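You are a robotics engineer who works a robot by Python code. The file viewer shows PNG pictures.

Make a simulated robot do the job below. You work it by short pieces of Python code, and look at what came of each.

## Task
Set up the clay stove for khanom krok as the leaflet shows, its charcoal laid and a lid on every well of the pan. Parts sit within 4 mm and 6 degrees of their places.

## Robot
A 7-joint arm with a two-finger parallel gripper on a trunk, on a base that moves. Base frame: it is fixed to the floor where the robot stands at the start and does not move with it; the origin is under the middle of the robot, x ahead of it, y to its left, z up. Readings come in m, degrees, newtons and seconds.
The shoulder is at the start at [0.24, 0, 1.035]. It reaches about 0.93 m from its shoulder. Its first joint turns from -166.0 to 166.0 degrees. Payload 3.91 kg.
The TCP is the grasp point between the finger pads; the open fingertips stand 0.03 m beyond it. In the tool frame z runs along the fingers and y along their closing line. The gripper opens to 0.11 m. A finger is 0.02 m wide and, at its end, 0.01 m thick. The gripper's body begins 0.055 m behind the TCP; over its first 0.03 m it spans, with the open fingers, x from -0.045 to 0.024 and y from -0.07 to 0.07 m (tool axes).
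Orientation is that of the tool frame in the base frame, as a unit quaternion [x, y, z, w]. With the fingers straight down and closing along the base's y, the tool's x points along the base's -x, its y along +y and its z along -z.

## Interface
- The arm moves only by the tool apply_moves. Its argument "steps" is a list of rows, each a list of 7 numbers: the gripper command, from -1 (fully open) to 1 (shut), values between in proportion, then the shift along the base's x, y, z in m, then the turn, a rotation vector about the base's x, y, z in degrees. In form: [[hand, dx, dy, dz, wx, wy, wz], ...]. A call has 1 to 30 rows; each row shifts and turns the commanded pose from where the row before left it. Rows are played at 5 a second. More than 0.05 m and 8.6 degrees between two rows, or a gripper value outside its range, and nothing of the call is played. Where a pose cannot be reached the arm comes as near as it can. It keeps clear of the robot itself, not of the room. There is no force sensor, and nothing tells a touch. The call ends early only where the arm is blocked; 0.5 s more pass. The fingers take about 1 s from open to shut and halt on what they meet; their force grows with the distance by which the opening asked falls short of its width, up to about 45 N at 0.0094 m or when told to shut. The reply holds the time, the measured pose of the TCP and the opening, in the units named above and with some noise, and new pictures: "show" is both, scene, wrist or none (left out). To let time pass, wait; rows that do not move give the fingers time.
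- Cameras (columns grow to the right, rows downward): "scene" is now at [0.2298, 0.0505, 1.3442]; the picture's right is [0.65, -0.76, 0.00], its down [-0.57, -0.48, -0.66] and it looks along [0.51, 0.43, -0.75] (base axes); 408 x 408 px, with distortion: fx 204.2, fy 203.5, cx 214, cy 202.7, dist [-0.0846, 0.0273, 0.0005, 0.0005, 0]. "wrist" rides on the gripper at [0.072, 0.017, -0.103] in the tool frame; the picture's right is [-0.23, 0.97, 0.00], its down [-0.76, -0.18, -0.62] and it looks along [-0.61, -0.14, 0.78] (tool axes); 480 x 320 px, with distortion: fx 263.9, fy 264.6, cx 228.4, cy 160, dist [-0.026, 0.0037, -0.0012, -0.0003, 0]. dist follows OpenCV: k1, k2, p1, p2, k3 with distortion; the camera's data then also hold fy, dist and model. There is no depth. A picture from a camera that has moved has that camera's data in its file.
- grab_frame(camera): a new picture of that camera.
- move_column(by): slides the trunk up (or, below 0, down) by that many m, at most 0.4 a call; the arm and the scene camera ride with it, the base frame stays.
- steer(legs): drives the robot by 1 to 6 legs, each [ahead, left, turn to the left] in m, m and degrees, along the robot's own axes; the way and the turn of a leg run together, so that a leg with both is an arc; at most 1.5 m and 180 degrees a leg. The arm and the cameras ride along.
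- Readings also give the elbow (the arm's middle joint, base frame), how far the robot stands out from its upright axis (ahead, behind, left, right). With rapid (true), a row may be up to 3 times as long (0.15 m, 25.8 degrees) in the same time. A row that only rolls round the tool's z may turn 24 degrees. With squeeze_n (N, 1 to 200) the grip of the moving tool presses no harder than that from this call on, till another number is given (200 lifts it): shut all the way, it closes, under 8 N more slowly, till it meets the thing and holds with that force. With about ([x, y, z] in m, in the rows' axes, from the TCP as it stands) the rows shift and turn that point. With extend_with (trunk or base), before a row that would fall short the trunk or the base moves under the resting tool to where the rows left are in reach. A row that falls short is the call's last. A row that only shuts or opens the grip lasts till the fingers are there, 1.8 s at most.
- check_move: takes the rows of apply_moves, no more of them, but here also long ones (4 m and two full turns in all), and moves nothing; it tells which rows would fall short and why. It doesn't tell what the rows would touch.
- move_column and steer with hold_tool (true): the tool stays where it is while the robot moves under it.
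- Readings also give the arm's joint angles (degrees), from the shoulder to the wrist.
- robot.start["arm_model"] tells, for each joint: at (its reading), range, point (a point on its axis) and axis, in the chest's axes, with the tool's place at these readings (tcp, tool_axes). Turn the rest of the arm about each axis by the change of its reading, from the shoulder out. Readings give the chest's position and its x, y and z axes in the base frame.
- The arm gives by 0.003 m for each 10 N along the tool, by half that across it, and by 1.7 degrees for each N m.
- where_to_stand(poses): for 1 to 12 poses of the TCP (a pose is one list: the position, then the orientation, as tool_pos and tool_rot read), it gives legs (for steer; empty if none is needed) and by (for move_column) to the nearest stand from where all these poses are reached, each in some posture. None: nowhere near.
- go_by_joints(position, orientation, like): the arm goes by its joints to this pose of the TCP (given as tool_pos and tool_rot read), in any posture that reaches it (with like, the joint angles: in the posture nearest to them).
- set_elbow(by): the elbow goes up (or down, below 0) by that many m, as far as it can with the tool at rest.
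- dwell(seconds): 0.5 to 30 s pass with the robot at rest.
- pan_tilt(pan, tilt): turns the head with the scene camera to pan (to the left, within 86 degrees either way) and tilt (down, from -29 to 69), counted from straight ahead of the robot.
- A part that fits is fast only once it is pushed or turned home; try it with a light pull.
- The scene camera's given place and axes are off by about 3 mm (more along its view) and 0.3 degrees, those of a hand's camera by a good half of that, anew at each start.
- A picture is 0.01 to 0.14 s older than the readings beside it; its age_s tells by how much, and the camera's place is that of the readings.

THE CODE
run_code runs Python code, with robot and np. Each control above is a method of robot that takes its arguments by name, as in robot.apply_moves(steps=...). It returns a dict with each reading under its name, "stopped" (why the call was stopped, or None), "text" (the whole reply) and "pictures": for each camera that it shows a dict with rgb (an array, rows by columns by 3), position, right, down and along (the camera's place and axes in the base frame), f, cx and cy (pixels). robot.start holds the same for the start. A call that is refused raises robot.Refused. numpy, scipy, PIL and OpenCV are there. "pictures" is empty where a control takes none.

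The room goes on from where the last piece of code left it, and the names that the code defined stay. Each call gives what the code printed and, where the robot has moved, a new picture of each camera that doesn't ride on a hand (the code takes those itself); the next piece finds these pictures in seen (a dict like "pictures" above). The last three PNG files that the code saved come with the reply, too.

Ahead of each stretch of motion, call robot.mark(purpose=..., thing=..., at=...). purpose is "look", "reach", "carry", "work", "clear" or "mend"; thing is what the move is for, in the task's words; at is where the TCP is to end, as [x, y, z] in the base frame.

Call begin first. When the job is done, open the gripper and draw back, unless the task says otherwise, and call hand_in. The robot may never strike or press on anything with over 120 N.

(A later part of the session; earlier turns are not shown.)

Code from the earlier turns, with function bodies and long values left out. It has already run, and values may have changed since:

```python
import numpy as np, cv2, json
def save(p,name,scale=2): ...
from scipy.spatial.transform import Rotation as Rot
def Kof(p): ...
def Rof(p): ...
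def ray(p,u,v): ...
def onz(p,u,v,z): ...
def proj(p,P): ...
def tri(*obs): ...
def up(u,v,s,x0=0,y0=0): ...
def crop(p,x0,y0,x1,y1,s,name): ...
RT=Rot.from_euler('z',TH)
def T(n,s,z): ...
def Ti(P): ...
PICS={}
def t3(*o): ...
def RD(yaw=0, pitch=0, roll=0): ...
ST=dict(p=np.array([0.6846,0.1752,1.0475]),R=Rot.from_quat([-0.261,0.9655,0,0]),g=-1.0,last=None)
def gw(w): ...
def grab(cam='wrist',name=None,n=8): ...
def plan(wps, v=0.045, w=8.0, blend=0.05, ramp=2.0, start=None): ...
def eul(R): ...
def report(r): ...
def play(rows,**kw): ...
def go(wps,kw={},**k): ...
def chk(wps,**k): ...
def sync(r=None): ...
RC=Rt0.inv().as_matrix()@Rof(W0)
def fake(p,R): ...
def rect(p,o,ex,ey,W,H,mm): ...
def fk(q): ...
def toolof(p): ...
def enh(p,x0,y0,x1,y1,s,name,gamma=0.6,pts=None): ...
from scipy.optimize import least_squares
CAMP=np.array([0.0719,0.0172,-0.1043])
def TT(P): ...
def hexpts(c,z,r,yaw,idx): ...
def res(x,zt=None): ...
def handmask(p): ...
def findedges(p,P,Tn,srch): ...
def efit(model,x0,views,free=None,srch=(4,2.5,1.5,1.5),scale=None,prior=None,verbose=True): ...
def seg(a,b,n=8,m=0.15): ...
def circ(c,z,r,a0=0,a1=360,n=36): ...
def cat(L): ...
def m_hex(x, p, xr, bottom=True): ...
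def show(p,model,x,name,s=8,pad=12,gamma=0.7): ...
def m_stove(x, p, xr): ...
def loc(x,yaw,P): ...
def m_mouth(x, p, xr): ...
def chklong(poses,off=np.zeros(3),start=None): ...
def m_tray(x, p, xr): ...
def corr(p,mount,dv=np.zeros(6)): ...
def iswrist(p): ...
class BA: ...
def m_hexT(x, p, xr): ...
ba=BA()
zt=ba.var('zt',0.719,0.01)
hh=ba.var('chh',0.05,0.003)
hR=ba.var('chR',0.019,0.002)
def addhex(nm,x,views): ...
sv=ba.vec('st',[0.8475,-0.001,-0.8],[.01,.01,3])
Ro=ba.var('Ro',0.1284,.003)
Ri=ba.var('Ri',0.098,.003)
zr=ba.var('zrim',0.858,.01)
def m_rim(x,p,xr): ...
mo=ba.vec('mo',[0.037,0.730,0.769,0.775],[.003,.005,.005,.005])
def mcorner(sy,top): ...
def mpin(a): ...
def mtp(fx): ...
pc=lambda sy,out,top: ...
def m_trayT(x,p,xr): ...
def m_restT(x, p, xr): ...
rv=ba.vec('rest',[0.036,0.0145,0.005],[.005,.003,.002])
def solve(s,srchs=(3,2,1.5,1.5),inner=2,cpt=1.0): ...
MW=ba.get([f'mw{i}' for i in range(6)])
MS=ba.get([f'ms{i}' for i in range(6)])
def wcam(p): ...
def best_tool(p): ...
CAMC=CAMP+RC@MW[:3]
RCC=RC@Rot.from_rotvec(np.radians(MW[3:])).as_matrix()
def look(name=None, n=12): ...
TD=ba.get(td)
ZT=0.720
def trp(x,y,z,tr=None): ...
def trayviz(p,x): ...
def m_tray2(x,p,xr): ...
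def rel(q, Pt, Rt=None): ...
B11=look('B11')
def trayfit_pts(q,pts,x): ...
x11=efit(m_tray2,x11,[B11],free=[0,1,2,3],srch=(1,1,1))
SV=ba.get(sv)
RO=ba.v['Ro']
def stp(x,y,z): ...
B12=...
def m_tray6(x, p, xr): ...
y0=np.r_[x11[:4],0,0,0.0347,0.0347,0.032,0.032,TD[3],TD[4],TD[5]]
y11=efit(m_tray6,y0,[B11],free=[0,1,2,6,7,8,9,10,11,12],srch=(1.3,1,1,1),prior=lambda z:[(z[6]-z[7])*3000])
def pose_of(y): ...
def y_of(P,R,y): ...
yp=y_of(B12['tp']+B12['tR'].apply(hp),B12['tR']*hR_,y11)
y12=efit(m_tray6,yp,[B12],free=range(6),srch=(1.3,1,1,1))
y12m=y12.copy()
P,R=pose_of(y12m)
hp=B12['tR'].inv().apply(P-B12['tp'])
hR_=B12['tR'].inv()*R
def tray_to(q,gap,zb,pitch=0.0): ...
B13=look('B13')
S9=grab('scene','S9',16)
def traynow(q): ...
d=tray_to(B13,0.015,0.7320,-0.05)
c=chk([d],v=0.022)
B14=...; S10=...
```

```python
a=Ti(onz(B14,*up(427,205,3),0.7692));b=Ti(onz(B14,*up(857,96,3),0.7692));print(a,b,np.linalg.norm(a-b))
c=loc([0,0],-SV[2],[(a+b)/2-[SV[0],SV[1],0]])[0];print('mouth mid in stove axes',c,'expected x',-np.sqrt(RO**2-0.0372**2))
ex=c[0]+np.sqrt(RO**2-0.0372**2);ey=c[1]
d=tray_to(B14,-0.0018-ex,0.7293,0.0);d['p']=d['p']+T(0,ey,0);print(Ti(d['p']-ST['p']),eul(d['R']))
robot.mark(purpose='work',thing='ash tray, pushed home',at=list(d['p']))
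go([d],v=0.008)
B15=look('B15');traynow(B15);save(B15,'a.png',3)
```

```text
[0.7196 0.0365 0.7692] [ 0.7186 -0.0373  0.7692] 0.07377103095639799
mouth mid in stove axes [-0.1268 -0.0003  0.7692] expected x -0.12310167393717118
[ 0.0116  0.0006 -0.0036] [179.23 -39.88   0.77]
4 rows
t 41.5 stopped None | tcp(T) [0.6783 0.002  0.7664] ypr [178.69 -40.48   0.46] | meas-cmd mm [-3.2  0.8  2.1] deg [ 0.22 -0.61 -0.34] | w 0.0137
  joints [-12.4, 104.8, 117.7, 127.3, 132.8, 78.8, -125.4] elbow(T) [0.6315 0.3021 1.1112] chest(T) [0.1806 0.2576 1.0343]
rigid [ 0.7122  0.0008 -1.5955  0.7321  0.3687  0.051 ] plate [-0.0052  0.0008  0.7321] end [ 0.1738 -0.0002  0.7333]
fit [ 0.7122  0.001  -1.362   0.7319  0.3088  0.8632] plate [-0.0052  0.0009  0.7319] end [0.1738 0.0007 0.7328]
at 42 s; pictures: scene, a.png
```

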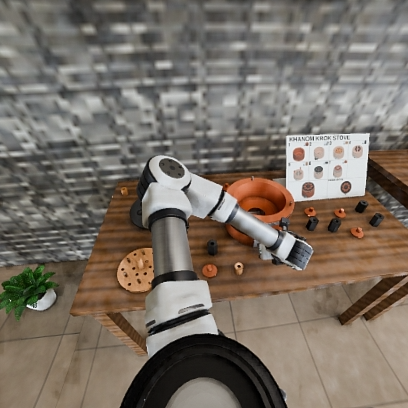

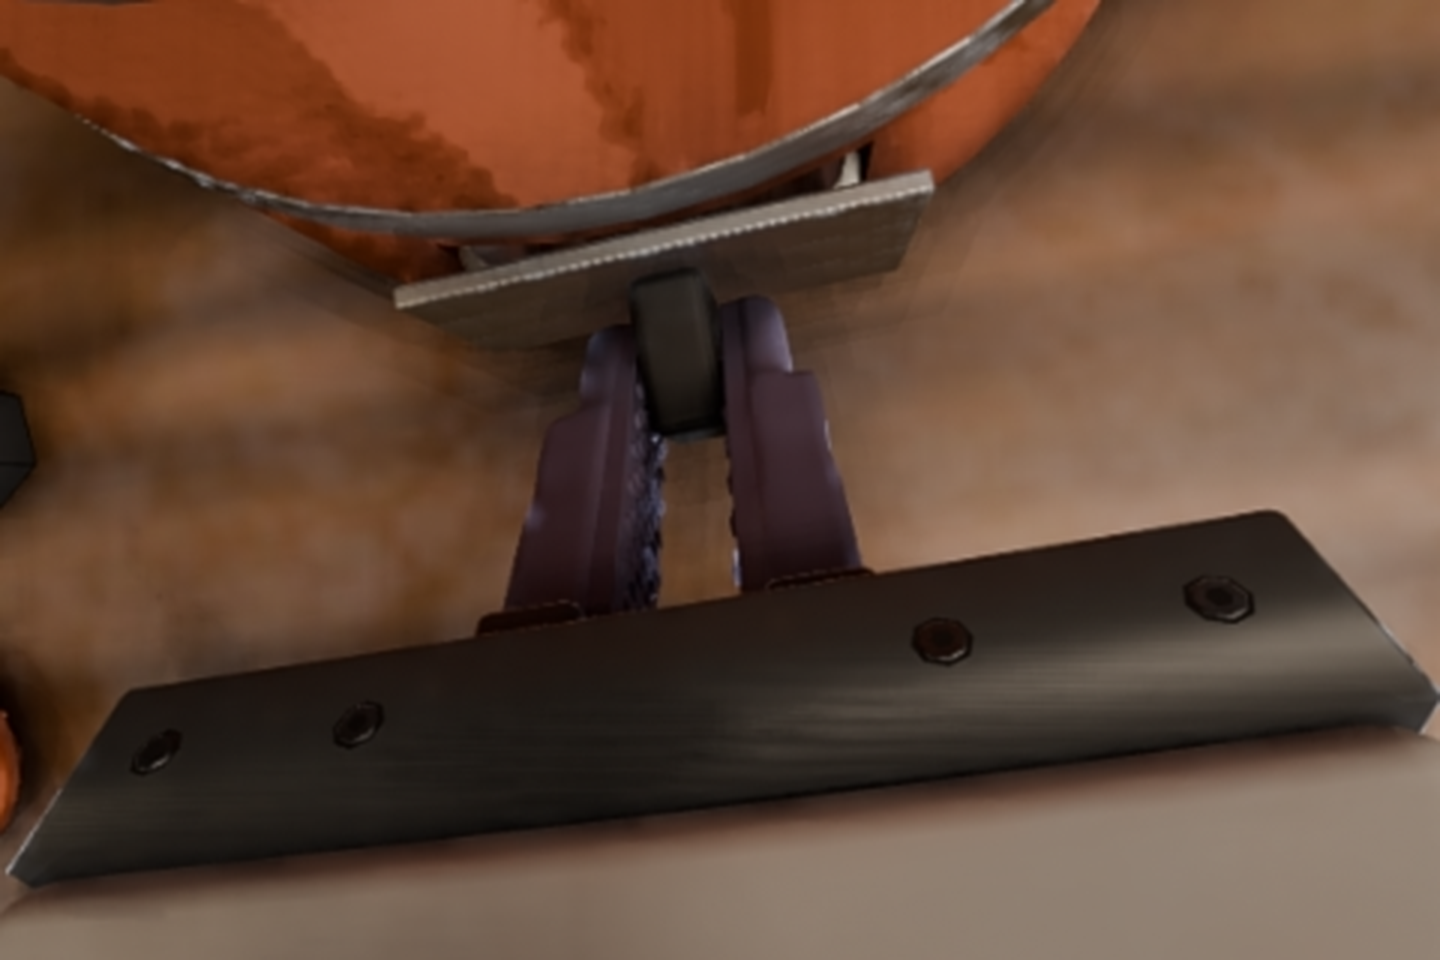

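```python
enh(B15,125,30,320,120,7,'a.png',0.6)
for z in (0.7692,0.768,0.771):
    a=Ti(onz(B15,*up(440,245,3),z));b=Ti(onz(B15,*up(873,143,3),z));c=loc([0,0],-SV[2],[(a+b)/2-[SV[0],SV[1],0]])[0]
    print(z,np.linalg.norm(a-b),'wall front at',c[0]-0.0055+RO,c[1])
xr_=efit(m_rim,[SV[0],SV[1],0.8577,RO,0.098],[corr(S10,MS)],free=[0,1],srch=(1.5,1,1));xr_=efit(m_rim,[SV[0],SV[1],0.8577,RO,0.098],[corr(grab('scene','S11',12),MS)],free=[0,1],srch=(1.5,1,1))
```

```text
0.7692 0.07319489027300546 wall front at -0.0036301277676904498 0.0003985522590868834
0.768 0.07389258866549446 wall front at -0.003125615236594048 0.0005439968407875417
0.771 0.07214834268427184 wall front at -0.004386896564335302 0.00018038538653582193
fit [ 0.8463 -0.0031  0.8577  0.1286  0.098 ] n 99 med 0.085
fit [ 0.8464 -0.0034  0.8577  0.1286  0.098 ] n 100 med 0.084
at 42 s; pictures: a.png
```

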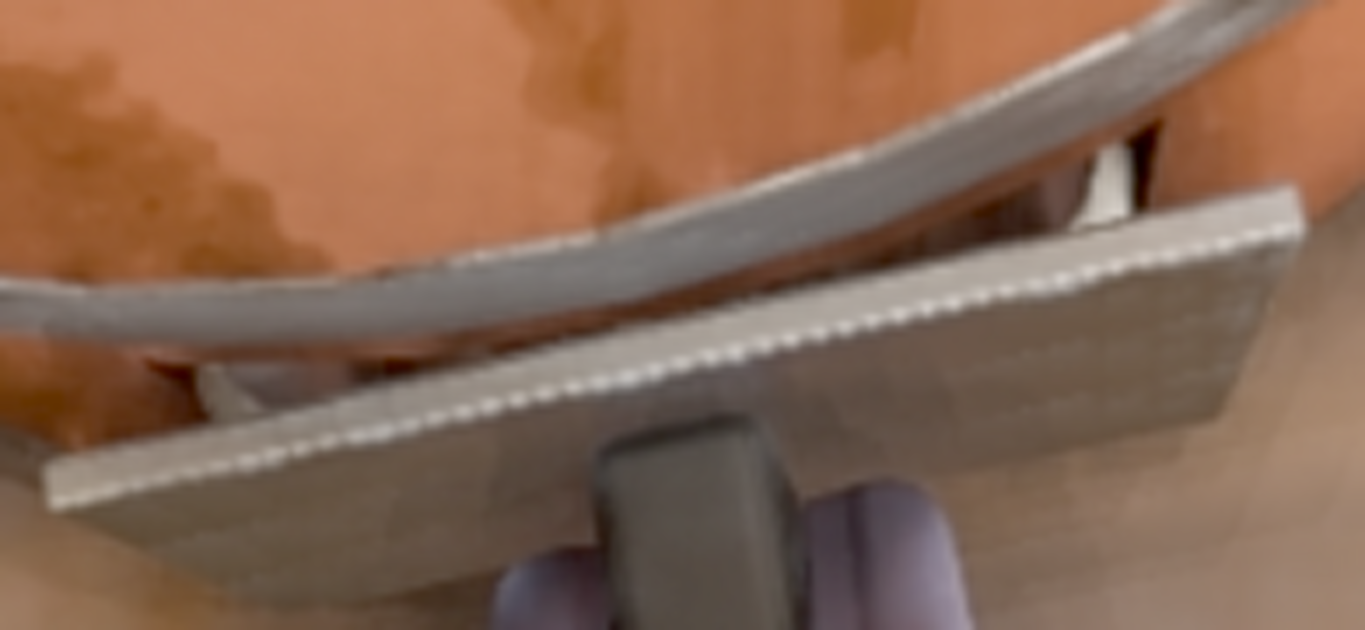

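```python
go([dict(p=ST['p']+T(0.0027,0,0.0006))],v=0.003)
B16=look('B16');traynow(B16);enh(B16,125,30,320,120,7,'a.png',0.6)
xr_=efit(m_rim,[SV[0],SV[1],0.8577,RO,0.098],[corr(grab('scene','S12',12),MS)],free=[0,1],srch=(1.5,1,1))
```

```text
2 rows
t 42.1 stopped None | tcp(T) [0.6798 0.0008 0.7685] ypr [178.64 -40.51   0.33] | meas-cmd mm [-4.4 -0.4  3.6] deg [ 0.32 -0.64 -0.31] | w 0.0137
  joints [-12.6, 104.9, 117.6, 127.1, 132.7, 78.5, -125.1] elbow(T) [0.6309 0.3061 1.1111] chest(T) [0.1806 0.2576 1.0341]
rigid [ 0.7136  0.0005 -1.5678  0.733   0.3426  0.0874] plate [-0.0037  0.0005  0.733 ] end [ 0.1752 -0.0004  0.734 ]
fit [ 0.7136  0.0005 -1.6313  0.7327  0.3037 -0.011 ] plate [-0.0037  0.0005  0.7327] end [ 0.1753 -0.0006  0.7336]
fit [ 0.8464 -0.0036  0.8577  0.1286  0.098 ] n 101 med 0.086
at 42 s; pictures: scene, a.png
```

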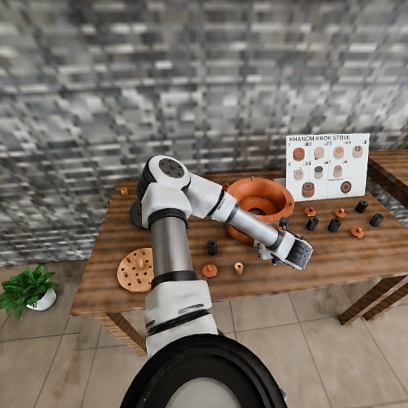

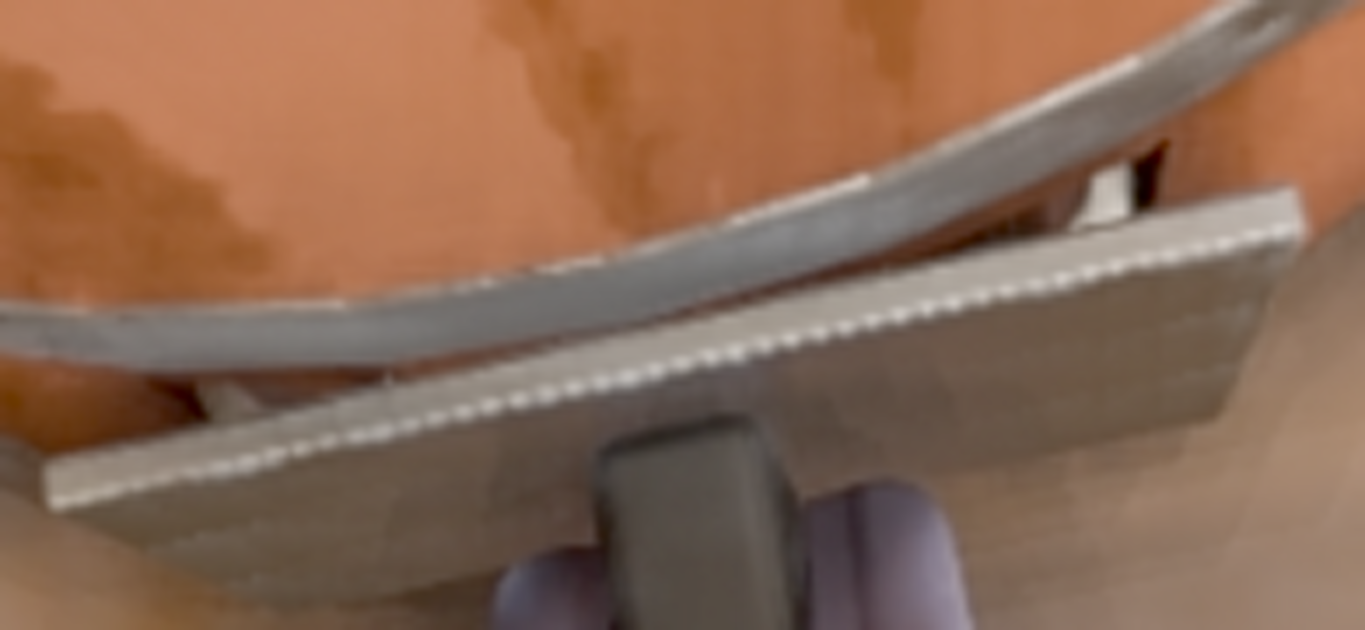

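```python
Sa=corr(PICS['S3'],MS);Sb=corr(PICS['S7'],MS);Sc=corr(PICS['S8'],MS)
def m_disc(x,p,xr): # n,s,ztop,R,zbot
    cam=Ti(p['position']);az=np.degrees(np.arctan2(xr[1]-cam[1],xr[0]-cam[0]))
    return cat([circ(x,x[2],x[3],az-80,az+80,30),circ(x,x[4],x[3],az+100,az+260,30)])
c=Ti(onz(Sa,*up(420,425,12,30,240),0.732));print(c)
xg=efit(m_disc,[c[0],c[1],0.732,0.092,0.72],[Sa,Sb,Sc],free=[0,1,2,3],srch=(3,2,1))
crop(Sc,108,238,176,302,16,'a.png');crop(Sc,118,170,205,238,14,'b.png')
```

```text
[0.6803 0.4476 0.732 ]
fit [0.6828 0.4467 0.7257 0.0864 0.72  ] n 148 med 0.252
at 42 s; pictures: a.png, b.png
```

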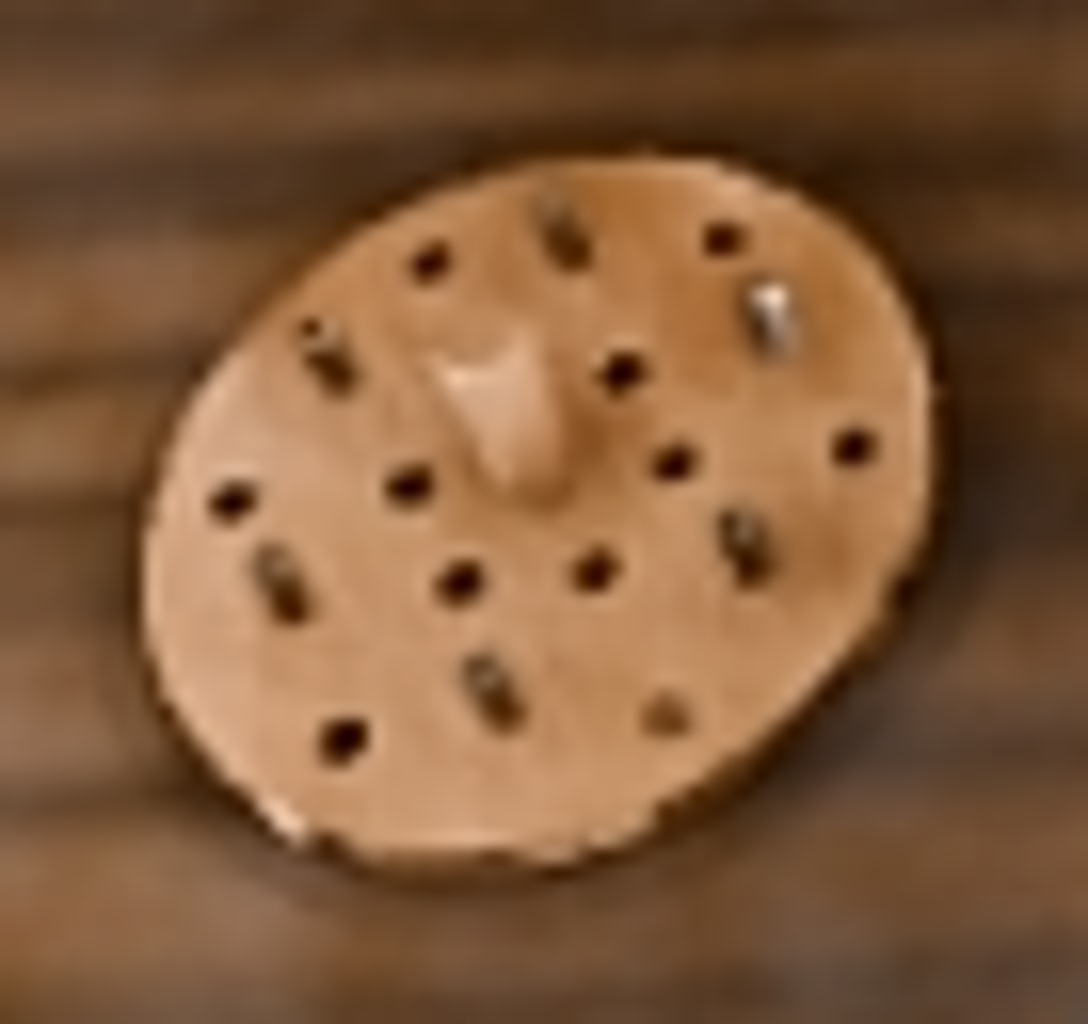

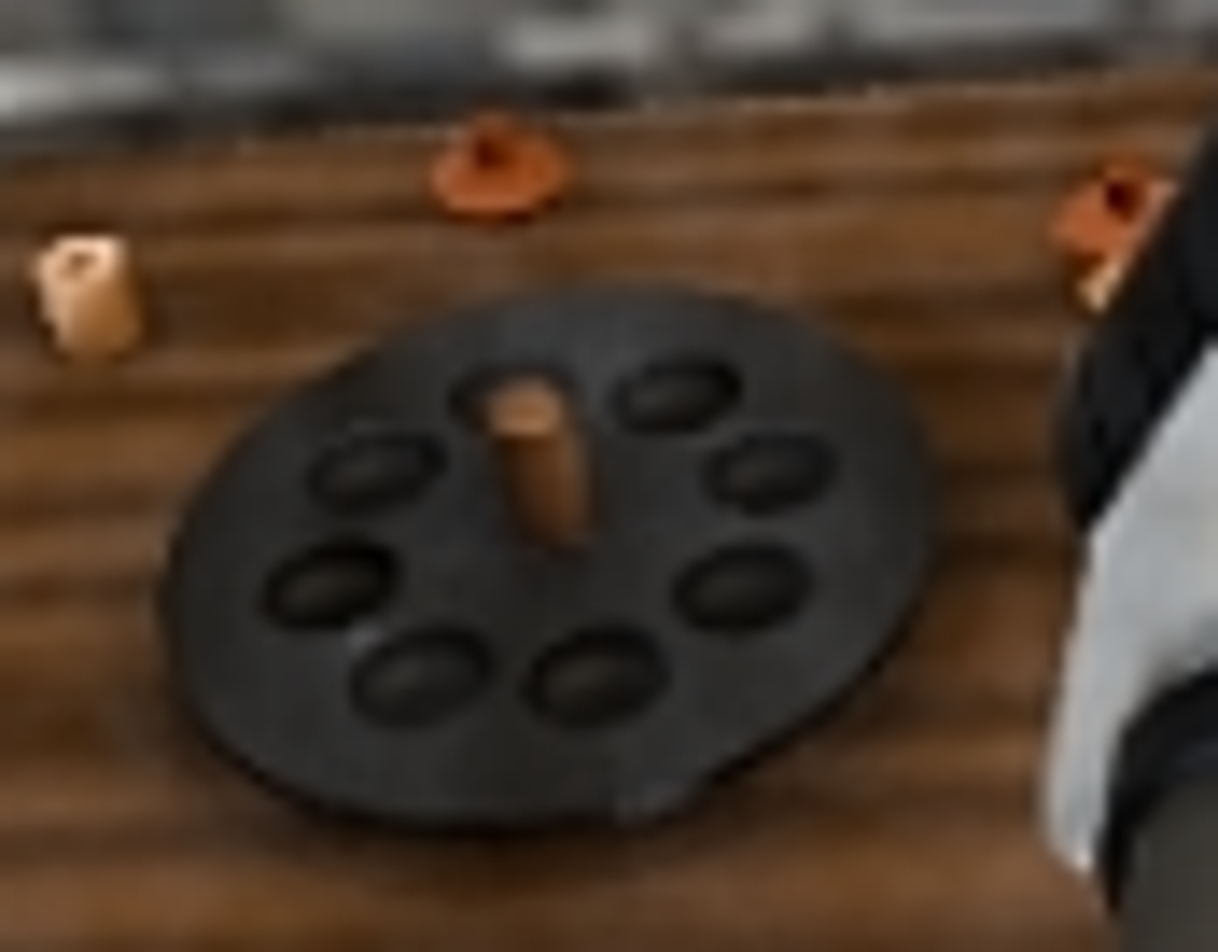

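```python
p0=Ti(ST['p'])
st=dict(ST);st['p']=ST['p']+T(-0.0035,0,0.0025);st['g']=gw(0.04)
hov=T(0.682+0.03,0.447-0.052,0.905)
wps=[dict(p=T(p0[0]-0.05,0.005,0.825),g=gw(0.055),v=0.03,b=0.04),dict(p=T(0.64,0.2,0.89),R=RD(150,-18),g=gw(0.09),b=0.1),dict(p=hov,R=RD(120),g=gw(0.10))]
rows=[[1,*map(float,T(-0.0035,0,0.0025)),0,0,0],[gw(0.04),0,0,0,0,0,0]]+plan(wps,start=st)
c=robot.check_move(steps=rows);print(len(rows),c['text'])
if 'every row' in c['text']:
    robot.mark(purpose='clear',thing='ash tray',at=list(T(p0[0]-0.05,0.005,0.825)))
    play(rows[:2])
    B17=look('B17')
    robot.mark(purpose='reach',thing='grate',at=list(T(0.682,0.447,0.78)))
    play(rows[2:])
    G1=look('G1',16);S13=grab('scene','S13',16);save(G1,'a.png',3);crop(S13,210,170,310,270,10,'b.png');enh(B17,125,30,320,160,7,'c.png',0.6)
```

```text
16 every row is in reach
t 43.0 stopped None | tcp(T) [0.68   0.0013 0.7677] ypr [179.41 -39.79   0.93] | meas-cmd mm [-0.6  0.   0.3] deg [-0.12  0.09  0.08] | w 0.0398
  joints [-12.9, 104.7, 117.3, 127.0, 132.3, 78.2, -125.2] elbow(T) [0.6307 0.308  1.1098] chest(T) [0.1801 0.2583 1.0332]
t 46.3 stopped None | tcp(T) [0.7124 0.397  0.9033] ypr [119.98  -0.06   0.22] | meas-cmd mm [ 0.4  2.  -1.7] deg [-0.16  0.16 -0.02] | w 0.0996
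  joints [-75.0, 106.9, 89.8, 112.1, 74.1, 84.0, 23.8] elbow(T) [0.4038 0.5805 1.1361] chest(T) [0.1803 0.2575 1.0325]
at 46 s; pictures: scene, a.png, b.png, c.png
```

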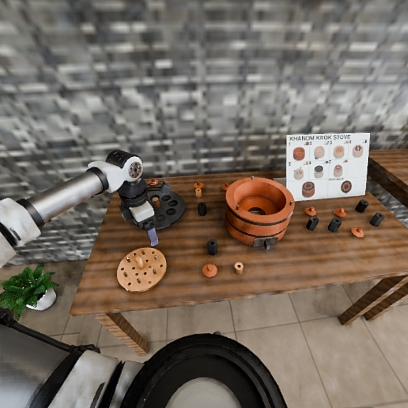

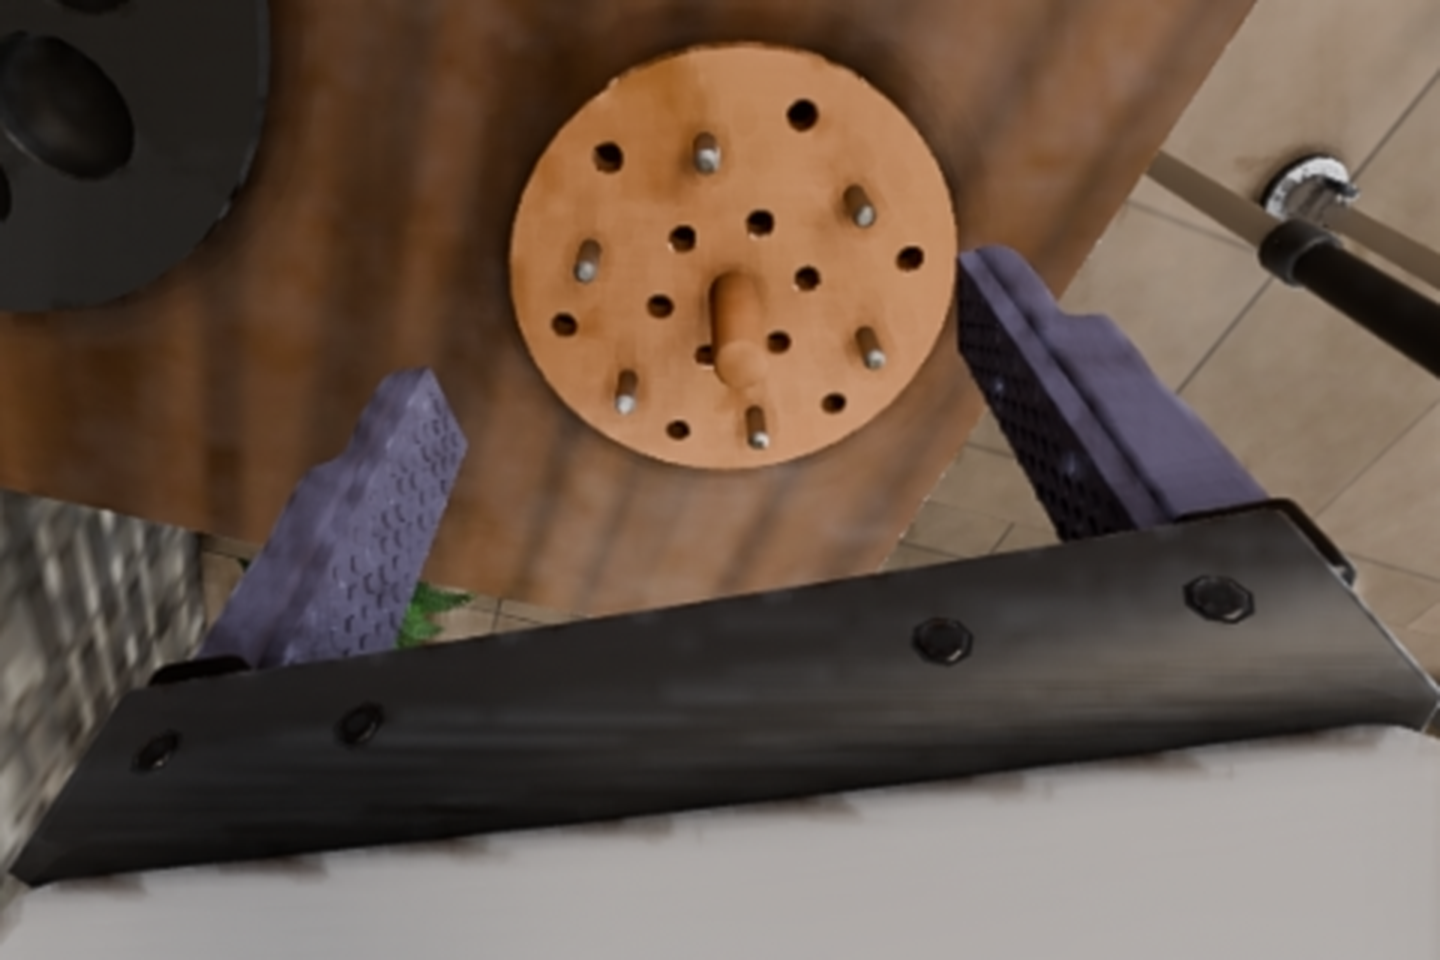

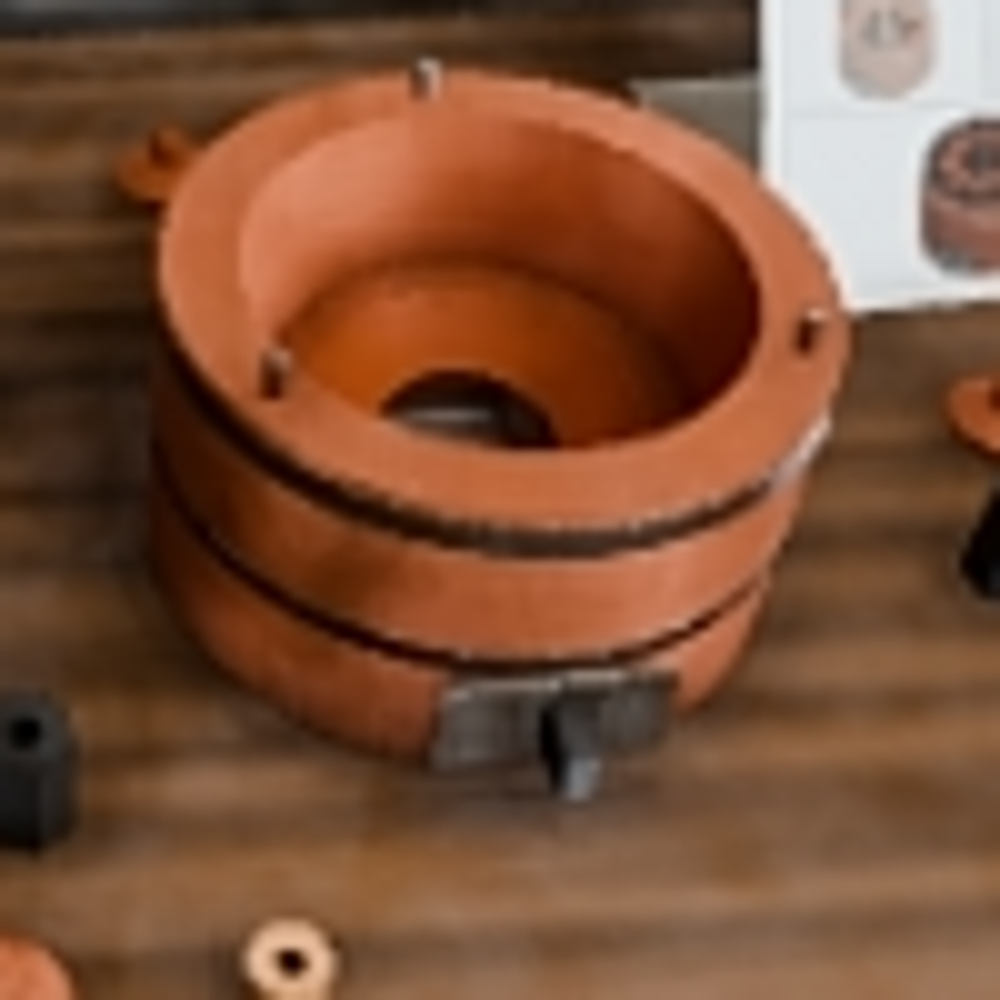

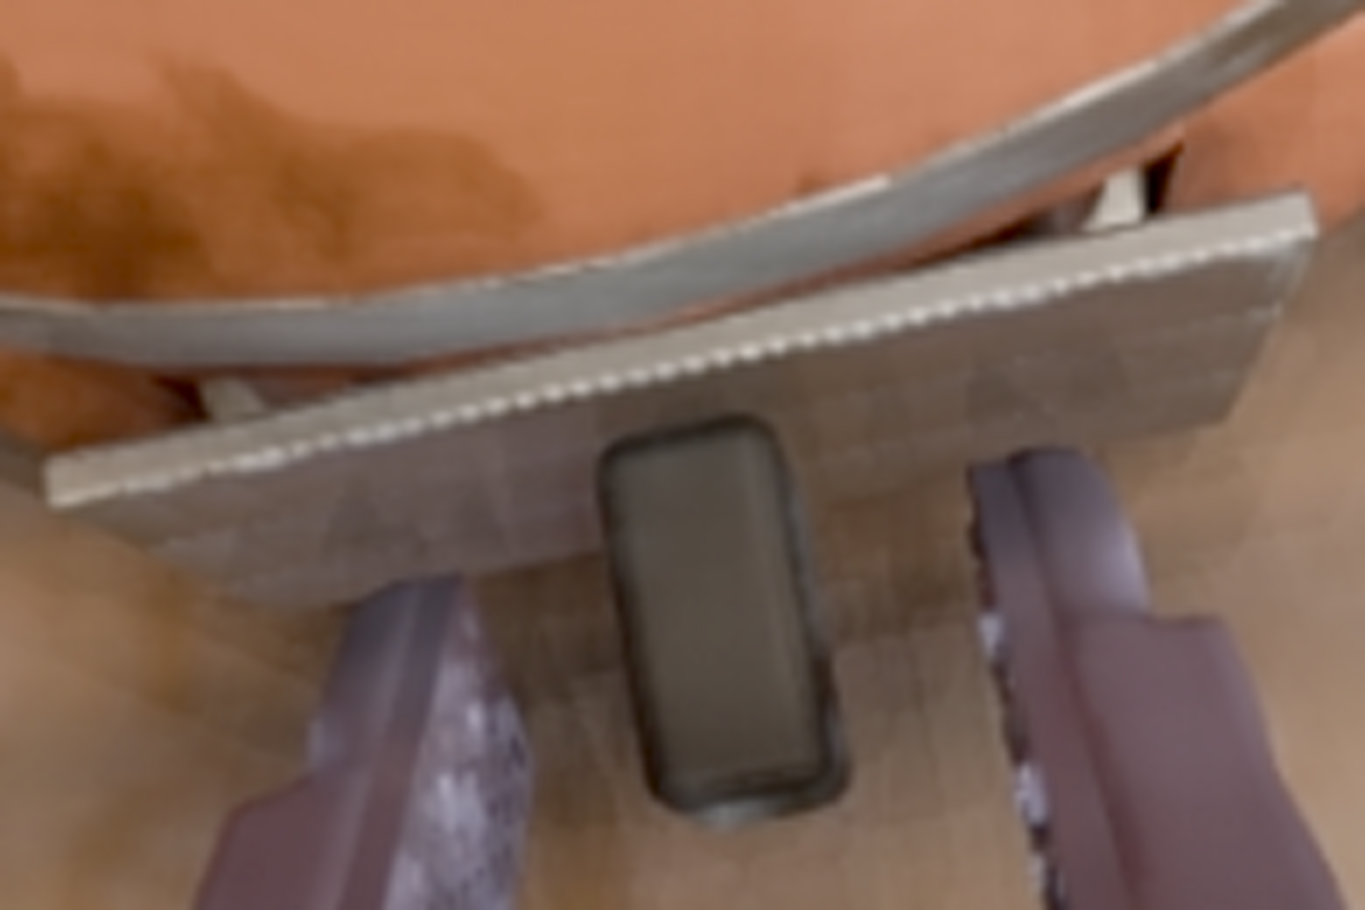

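```python
zg=0.729
holes=[(802,114),(910,258),(833,403),(678,430),(565,324),(608,157)]
inner=[(760,222),(807,278),(778,342),(659,306),(682,238)]
xg=efit(m_disc,[0.6828,0.4467,zg,0.0864,0.72],[G1],free=[0,1,2,3],srch=(4,2,1,1))
for L in (holes,inner):
    for u,v in L:
        c=Ti(onz(G1,*up(u,v,3),zg))[:2]-xg[:2];print(np.hypot(*c).round(4),np.degrees(np.arctan2(c[1],c[0])).round(1))
enh(G1,165,5,325,165,8,'a.png',1.0,proj(G1,m_disc(xg,G1,xg)[0]));
```

```text
fit [0.678  0.4494 0.7196 0.0867 0.72  ] n 56 med 0.068
0.071 -89.8
0.0674 -147.4
0.0627 150.8
0.0627 86.8
0.0659 24.4
0.0703 -33.6
0.0328 -88.2
0.0293 -142.5
0.0248 154.8
0.0285 19.1
0.0323 -36.0
at 46 s; pictures: a.png
```

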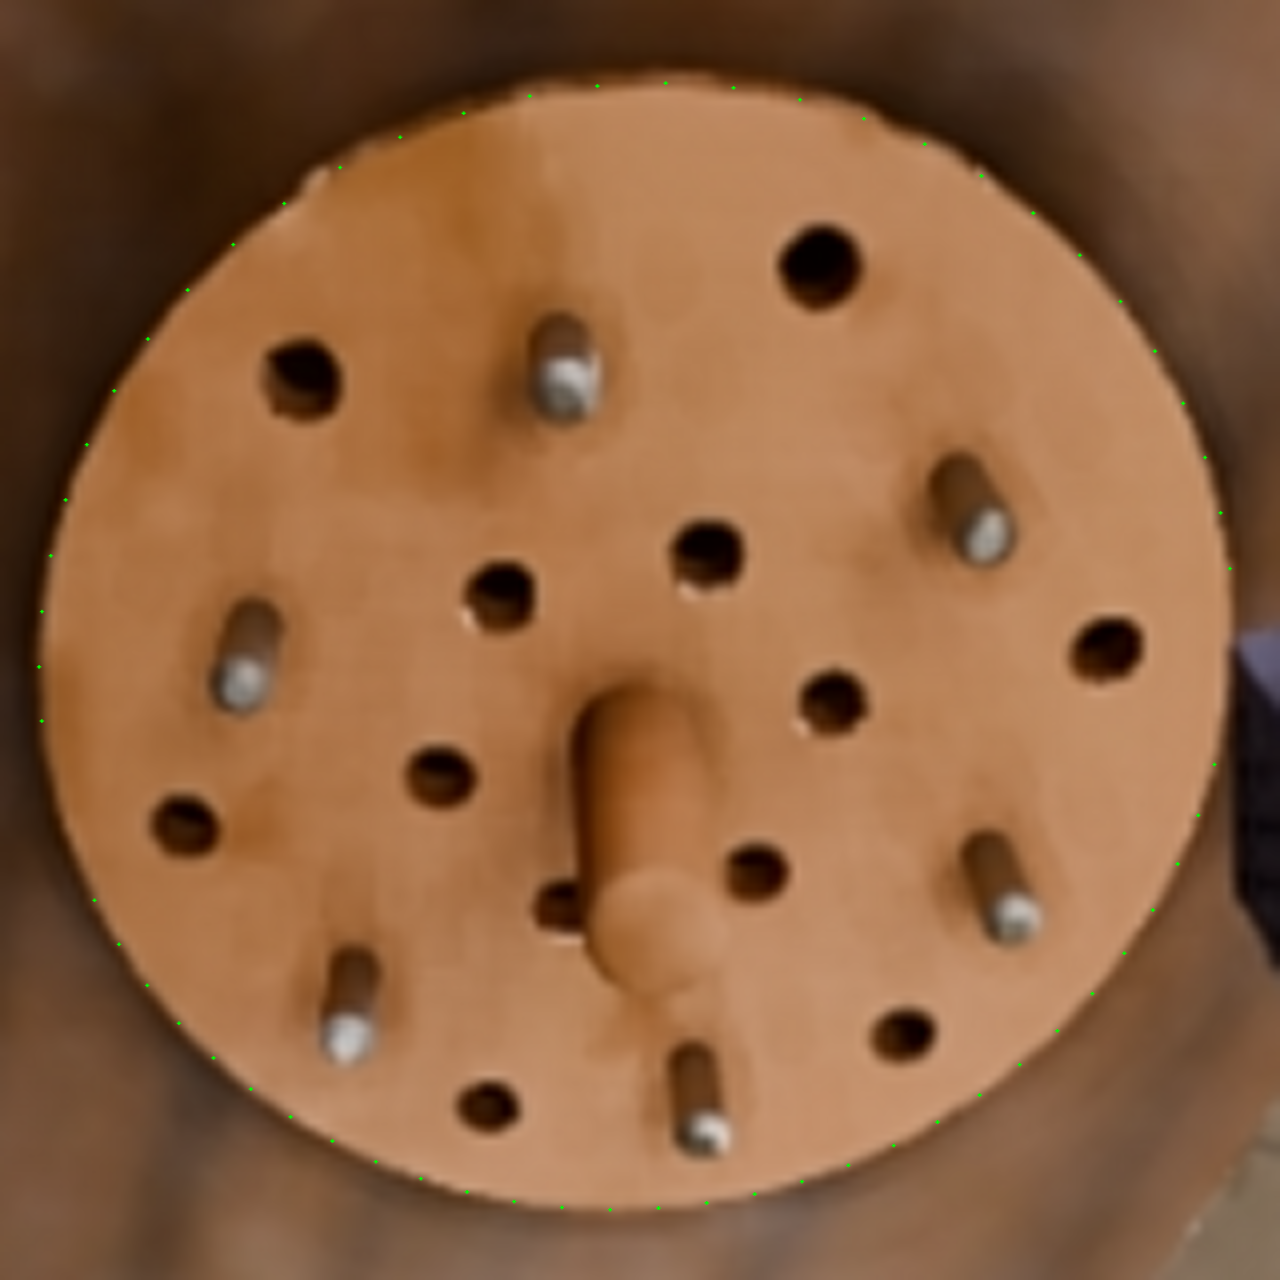

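```python
def renorm(vn):
    p=PICS[vn]
    if p.get('renorm') or not p.get('read') or not iswrist(p): return
    P,R=best_tool(p);M=R.as_matrix()@RC;p.update(position=P+R.apply(CAMP),right=M[:,0],down=M[:,1],along=M[:,2],renorm=True)
for vn in PICS: renorm(vn)
def blob(p,u,v,r=4,dark=True):
    a=p['rgb'].astype(float).mean(2)
    for _ in range(3):
        ys,xs=np.mgrid[int(round(v))-r-2:int(round(v))+r+3,int(round(u))-r-2:int(round(u))+r+3];w=a[ys,xs];m=np.hypot(xs-u,ys-v)<=r+1.5
        bg=np.median(w[(np.hypot(xs-u,ys-v)>r)&m]);d=(bg-w if dark else w-bg);d=np.clip(d/(d[m].max()*0.7)-0.2,0,1)*m;u,v=(d*xs).sum()/d.sum(),(d*ys).sum()/d.sum()
    return np.array([u,v])
gv=ba.vec('gr',[0.680,0.446,29],[.01,.01,5]);gd=ba.vec('gd',[0.009,0.0845,0.066,0.029,0.056,0.019,0.046,0.01],[.005]*8) # thick,R,r outer holes,r inner,r pins,pin h,post h,post r
def gpt(ri,a,hi=None): return lambda x:TT(loc(x,x[2]+a,[[0 if ri is None else x[4+ri],0,x[3]+x[4]+(0 if hi is None else x[4+hi])]]))
for k,(u,v) in enumerate([(820,267),(1107,649),(904,1035),(488,1106),(185,826),(304,380)]):
    ba.add(gpt(2,-120-60*k),gv+[zt]+gd,['G1'],pt=np.array(up(u,v,8,165,5)))
for k,(u,v) in enumerate([(566,386),(987,538),(1016,920),(706,1135),(347,1040),(241,685)]):
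    ba.add(gpt(4,-90-60*k,5),gv+[zt]+gd,['G1'],w=.5,pt=np.array(up(u,v,8,165,5)))
ba.add(gpt(None,0,6),gv+[zt]+gd,['G1'],pt=np.array(up(655,932,8,165,5)))
x=ba.get(gv+[zt]+gd)
for vn in ['S3','S8','S2','S13']:
    q=corr(PICS[vn],MS)
    for k in range(6):
        uv=proj(q,gpt(2,-120-60*k)(x))[0];b=blob(q,*uv,r=2)
        if np.linalg.norm(b-uv)<1.6: ba.add(gpt(2,-120-60*k),gv+[zt]+gd,[vn],w=.5,pt=b)
def m_top(x,p,xr): return cat([circ(x,x[2]+x[3],x[4],n=60)])
ba.add(m_top,[gv[0],gv[1],zt,gd[0],gd[1]],['G1'],w=2)
ba.add(m_rim,[sv[0],sv[1],zr,Ro,Ri],['S13'],w=3)
addhex('C0',None or [0.7235,0.1946,0,0,0,4.9],['S13','S8'])
for vn,L in [('B14',[(1,427,205),(-1,857,96)]),('B15',[(1,440,245),(-1,873,143)])]:
    for sy,u,v in L: ba.add(mcorner(sy,1),[sv[0],sv[1],sv[2],Ro,mo[0],mo[1],mo[2]],[vn],w=.5,pt=np.array(up(u,v,3)))
ba.add(m_hexT,ba.vec('C3_',[0]*3,[1]*3)+[zt,hh,hR],['B9']);ba.add(m_hexT,ba.vec('C2_',[0]*3,[1]*3)+[zt,hh,hR],['B9'])
ba.add(m_restT,['R0_0','R0_1',zt]+rv,['B13'])
ba.solve((3,2,1.2,1.2),cpt=2)
ba.pr('zt','chh','chR','mw','ms','st','Ro','Ri','zrim','mo','pin','gr','gd','rest','R0_','C0_')
print([(it['vn'],np.abs(it['r']).max().round(2)) for it in ba.items if it['ns'][0]=='gr0' and len(it['r'])])
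for vn in ['B1','B7','B8','B9','B13','B14','B15','G1','S13']: print(vn,ba.get([f'v_{vn}_{i}' for i in range(6)]))
```

```text
zt [0.7198] +- [0.001]
chh [0.0497] +- [0.0002]
chR [0.0189] +- [0.0001]
mw [-0.0012 -0.0017 -0.0014  0.0219 -0.0425 -0.0316] +- [0.0003 0.0004 0.0009 0.0674 0.0609 0.0589]
ms [-0.0007  0.0019 -0.0048 -0.0556  0.0857  0.1479] +- [0.0012 0.0013 0.0012 0.0983 0.0967 0.0924]
st [ 0.8447 -0.0029 -1.2573] +- [0.0006 0.0003 0.0858]
Ro [0.1285] +- [0.0003]
Ri [0.0978] +- [0.0002]
zrim [0.8575] +- [0.001]
mo [0.0371 0.7287 0.7689 0.7746] +- [0.0001 0.001  0.001  0.001 ]
pin [0.1139 0.8725] +- [0.0004 0.0011]
gr [ 0.6805  0.4428 28.5078] +- [0.0007 0.0007 0.142 ]
gd [0.0115 0.083  0.0659 0.029  0.0551 0.0202 0.053  0.01  ] +- [0.0013 0.0004 0.0003 0.005  0.0003 0.0005 0.0007 0.005 ]
rest [0.0302 0.0144 0.0045] +- [0.0003 0.0001 0.0001]
R0_ [0.6306 0.1177] +- [0.0004 0.0003]
C0_ [0.7221 0.1941 4.8867] +- [0.0005 0.0004 0.6629]
[('G1', np.float64(0.11)), ('G1', np.float64(0.21)), ('G1', np.float64(0.05)), ('G1', np.float64(0.21)), ('G1', np.float64(0.1)), ('G1', np.float64(0.21)), ('G1', np.float64(0.39)), ('G1', np.float64(0.35)), ('G1', np.float64(0.35)), ('G1', np.float64(0.5)), ('G1', np.float64(0.14)), ('G1', np.float64(0.26)), ('G1', np.float64(0.05)), ('S3', np.float64(0.23)), ('S3', np.float64(0.07)), ('S3', np.float64(0.12)), ('S3', np.float64(0.06)), ('S3', np.float64(0.23)), ('S3', np.float64(0.58)), ('S8', np.float64(0.29)), ('S8', np.float64(0.34)), ('S8', np.float64(0.22)), ('S8', np.float64(0.07)), ('S8', np.float64(0.3)), ('S8', np.float64(0.53)), ('S2', np.float64(0.24)), ('S2', np.float64(0.22)), ('S2', np.float64(0.06)), ('S2', np.float64(0.42)), ('S2', np.float64(0.27)), ('S2', np.float64(0.55)), ('S13', np.float64(0.11)), ('S13', np.float64(0.17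)), ('S13', np.float64(0.09)), ('S13', np.float64(0.14)), ('S13', np.float64(0.04)), ('S13', np.float64(0.06)), ('G1', np.float64(1.33))]
B1 [-0.0003  0.0002 -0.0003 -0.0341 -0.0296  0.06  ]
B7 [ 0.0001 -0.0004  0.0002 -0.1021 -0.0782  0.0021]
B8 [-0.      0.0006 -0.0006  0.0288 -0.0122 -0.0686]
B9 [-0.0002 -0.0001  0.0001  0.0375  0.0041 -0.0318]
B13 [-0.     -0.0005 -0.0008 -0.0598  0.0061 -0.0045]
B14 [ 0.0004  0.0007  0.0002  0.0279  0.0103 -0.0533]
B15 [ 0.0006 -0.0001  0.0008 -0.0039 -0.0165  0.0269]
G1 [-0.      0.0002 -0.0001 -0.0418  0.0294 -0.0026]
S13 [-0.0002  0.0001  0.     -0.0051  0.0069 -0.0306]
at 46 s; pictures: none, as the robot has not moved
```

```python
def setmount():
    global MW,MS,CAMC,RCC,SV,RO,ZT
    MW=ba.get([f'mw{i}' for i in range(6)]);MS=ba.get([f'ms{i}' for i in range(6)])
    CAMC=CAMP+RC@MW[:3]; RCC=RC@Rot.from_rotvec(np.radians(MW[3:])).as_matrix();SV=ba.get(sv);RO=ba.v['Ro'];ZT=ba.v['zt']
setmount();print(CAMC)
W1c=ba.cam('W1');S2c=ba.cam('S2');S13c=ba.cam('S13');S1c=ba.cam('S1')
# floor rim and centre hole, picked by hand
def circle_from(obs):
    def res(x): return [np.hypot(*(Ti(onz(q,u,v,x[0]))[:2]-SV[:2]))-x[1] for q,u,v in obs]
    s=least_squares(res,[0.78,0.08]);return s.x,s.fun
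w1=lambda u,v:(W1c,*up(u,v,3))
print(circle_from([w1(1262,197),w1(1285,240),w1(1287,290),w1(1262,350),w1(975,425),w1(1020,460)]+[(S2c,*up(u,v,12,150,175)) for u,v in [(275,470),(380,360),(520,325),(660,350),(760,440)]]+[(S13c,*up(u,v,10,210,170)) for u,v in [(300,310),(430,258),(560,275),(680,385)]]))
print(circle_from([w1(1110,254),w1(1150,262),w1(1169,295)]+[(S2c,*up(u,v,12,150,175)) for u,v in [(414,550),(450,490),(530,467),(600,490),(633,545)]]+[(S13c,*up(u,v,10,210,170)) for u,v in [(380,405),(450,371),(520,385),(556,435)]]))
GR=ba.get(gv);GD=ba.get(gd)
d=rel(look(),T(GR[0],GR[1],0.825),RD(120))
go([dict(**d,g=gw(0.05))])
G2=look('G2',16);save(G2,'a.png',3)
```

```text
[ 0.0743  0.0166 -0.1043]
(array([0.793 , 0.0817]), array([ 0.0028,  0.0002, -0.0015, -0.0038, -0.0008,  0.0006, -0.0013,
       -0.    , -0.0005, -0.001 , -0.0004, -0.0012,  0.0004,  0.004 ,
        0.0025]))
(array([0.7696, 0.036 ]), array([ 0.0005, -0.0003, -0.0005, -0.0005, -0.0004, -0.001 , -0.0019,
        0.0002,  0.0001, -0.    ,  0.0027,  0.0011]))
5 rows
t 47.7 stopped None | tcp(T) [0.6792 0.4427 0.8261] ypr [119.98  -0.03   0.11] | meas-cmd mm [-0.9  1.  -0.2] deg [-0.15  0.22 -0.09] | w 0.0502
  joints [-82.4, 101.7, 97.5, 116.4, 82.6, 78.2, 27.6] elbow(T) [0.362  0.604  1.1019] chest(T) [0.1804 0.2574 1.0325]
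at 48 s; pictures: scene, a.png
```

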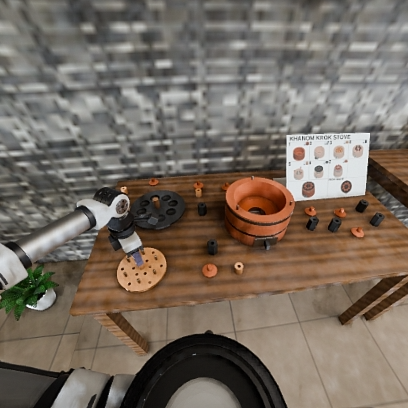

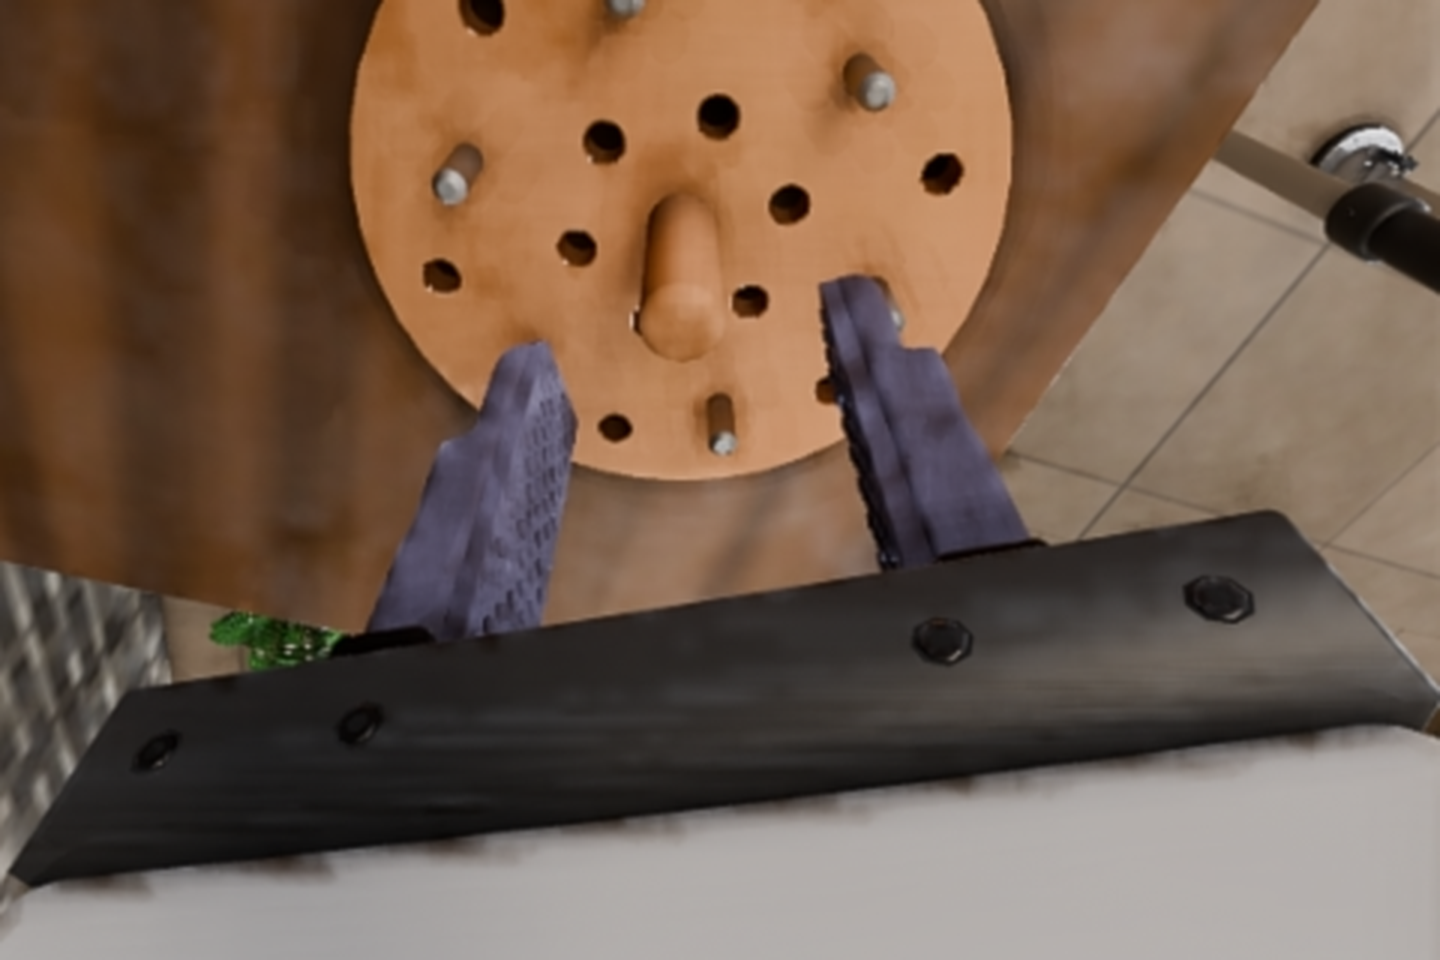

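```python
def m_grate(x,p,xr): # n,s,yaw,ztop,R, tiltx, tilty
    L=[circ([0,0],0,x[4],n=72)]
    for k in range(6):
        a=np.radians(60*k);L.append(circ([GD[2]*np.cos(a),GD[2]*np.sin(a)],0,0.0052,n=10))
    M=Rot.from_rotvec(np.radians([x[5],x[6],0]))*Rot.from_euler('z',x[2],degrees=True)
    return cat([(M.apply(a)+[x[0],x[1],x[3]],M.apply(b)) for a,b in L])
g0=[GR[0],GR[1],GR[2],ZT+GD[0],GD[1],0,0]
g1=efit(m_grate,g0,[ba.cam('G1')],free=[0,1,2,3],srch=(2,1,1))
g2=efit(m_grate,g0,[G2],free=[0,1,2,3],srch=(3,2,1,1));print(Ti(G2['tp']))
print(proj(G2,T(g2[0],g2[1],g2[3]+GD[6]))*3+1)
d=rel(G2,T(g2[0],g2[1],0.781),RD(120));print(Ti(d['p']-ST['p']))
go([dict(**d,g=gw(0.04))],v=0.025)
G3=look('G3');g3=efit(m_grate,g2,[G3],free=[0,1,2,3],srch=(3,2,1,1));print(Ti(G3['tp']))
play([[1,0,0,0,0,0,0]])
G4=look('G4');g4=efit(m_grate,g3,[G4],free=[0,1,2,3],srch=(3,2,1,1));print(Ti(G4['tp']),G4['tR'].inv().apply(T(g4[0],g4[1],g4[3])-G4['tp']))
save(G4,'a.png',3)
```

```text
fit [ 0.6805  0.4429 29.136   0.7313  0.083   0.      0.    ] n 119 med 0.14
fit [ 0.6814  0.4432 29.1988  0.7309  0.083   0.      0.    ] n 75 med 0.155
[0.6793 0.443  0.8266]
[[679.7793 322.5844]]
[ 0.0021  0.0002 -0.0456]
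4 rows
t 49.2 stopped None | tcp(T) [0.6812 0.4418 0.7825] ypr [120.34  -0.24  -0.42] | meas-cmd mm [-0.9 -0.2  1.8] deg [-0.14 -0.28  0.21] | w 0.0442
  joints [-81.1, 98.6, 102.6, 115.9, 87.8, 74.7, 26.0] elbow(T) [0.3702 0.6055 1.0768] chest(T) [0.1804 0.2574 1.0325]
fit [ 0.6807  0.4434 28.6732  0.7315  0.083   0.      0.    ] n 71 med 0.185
[0.681  0.442  0.7825]
t 49.8 stopped None | tcp(T) [0.6813 0.4418 0.7826] ypr [120.34  -0.27  -0.31] | meas-cmd mm [-0.9 -0.1  1.9] deg [-0.22 -0.2   0.21] | w 0.0173
  joints [-81.1, 98.6, 102.5, 115.8, 87.7, 74.7, 26.0] elbow(T) [0.3702 0.6055 1.0768] chest(T) [0.1804 0.2574 1.0325]
fit [ 0.6809  0.4433 28.3126  0.7317  0.083   0.      0.    ] n 70 med 0.157
[0.6812 0.4421 0.7827] [-0.0015 -0.0001  0.0511]
at 50 s; pictures: scene, a.png
```

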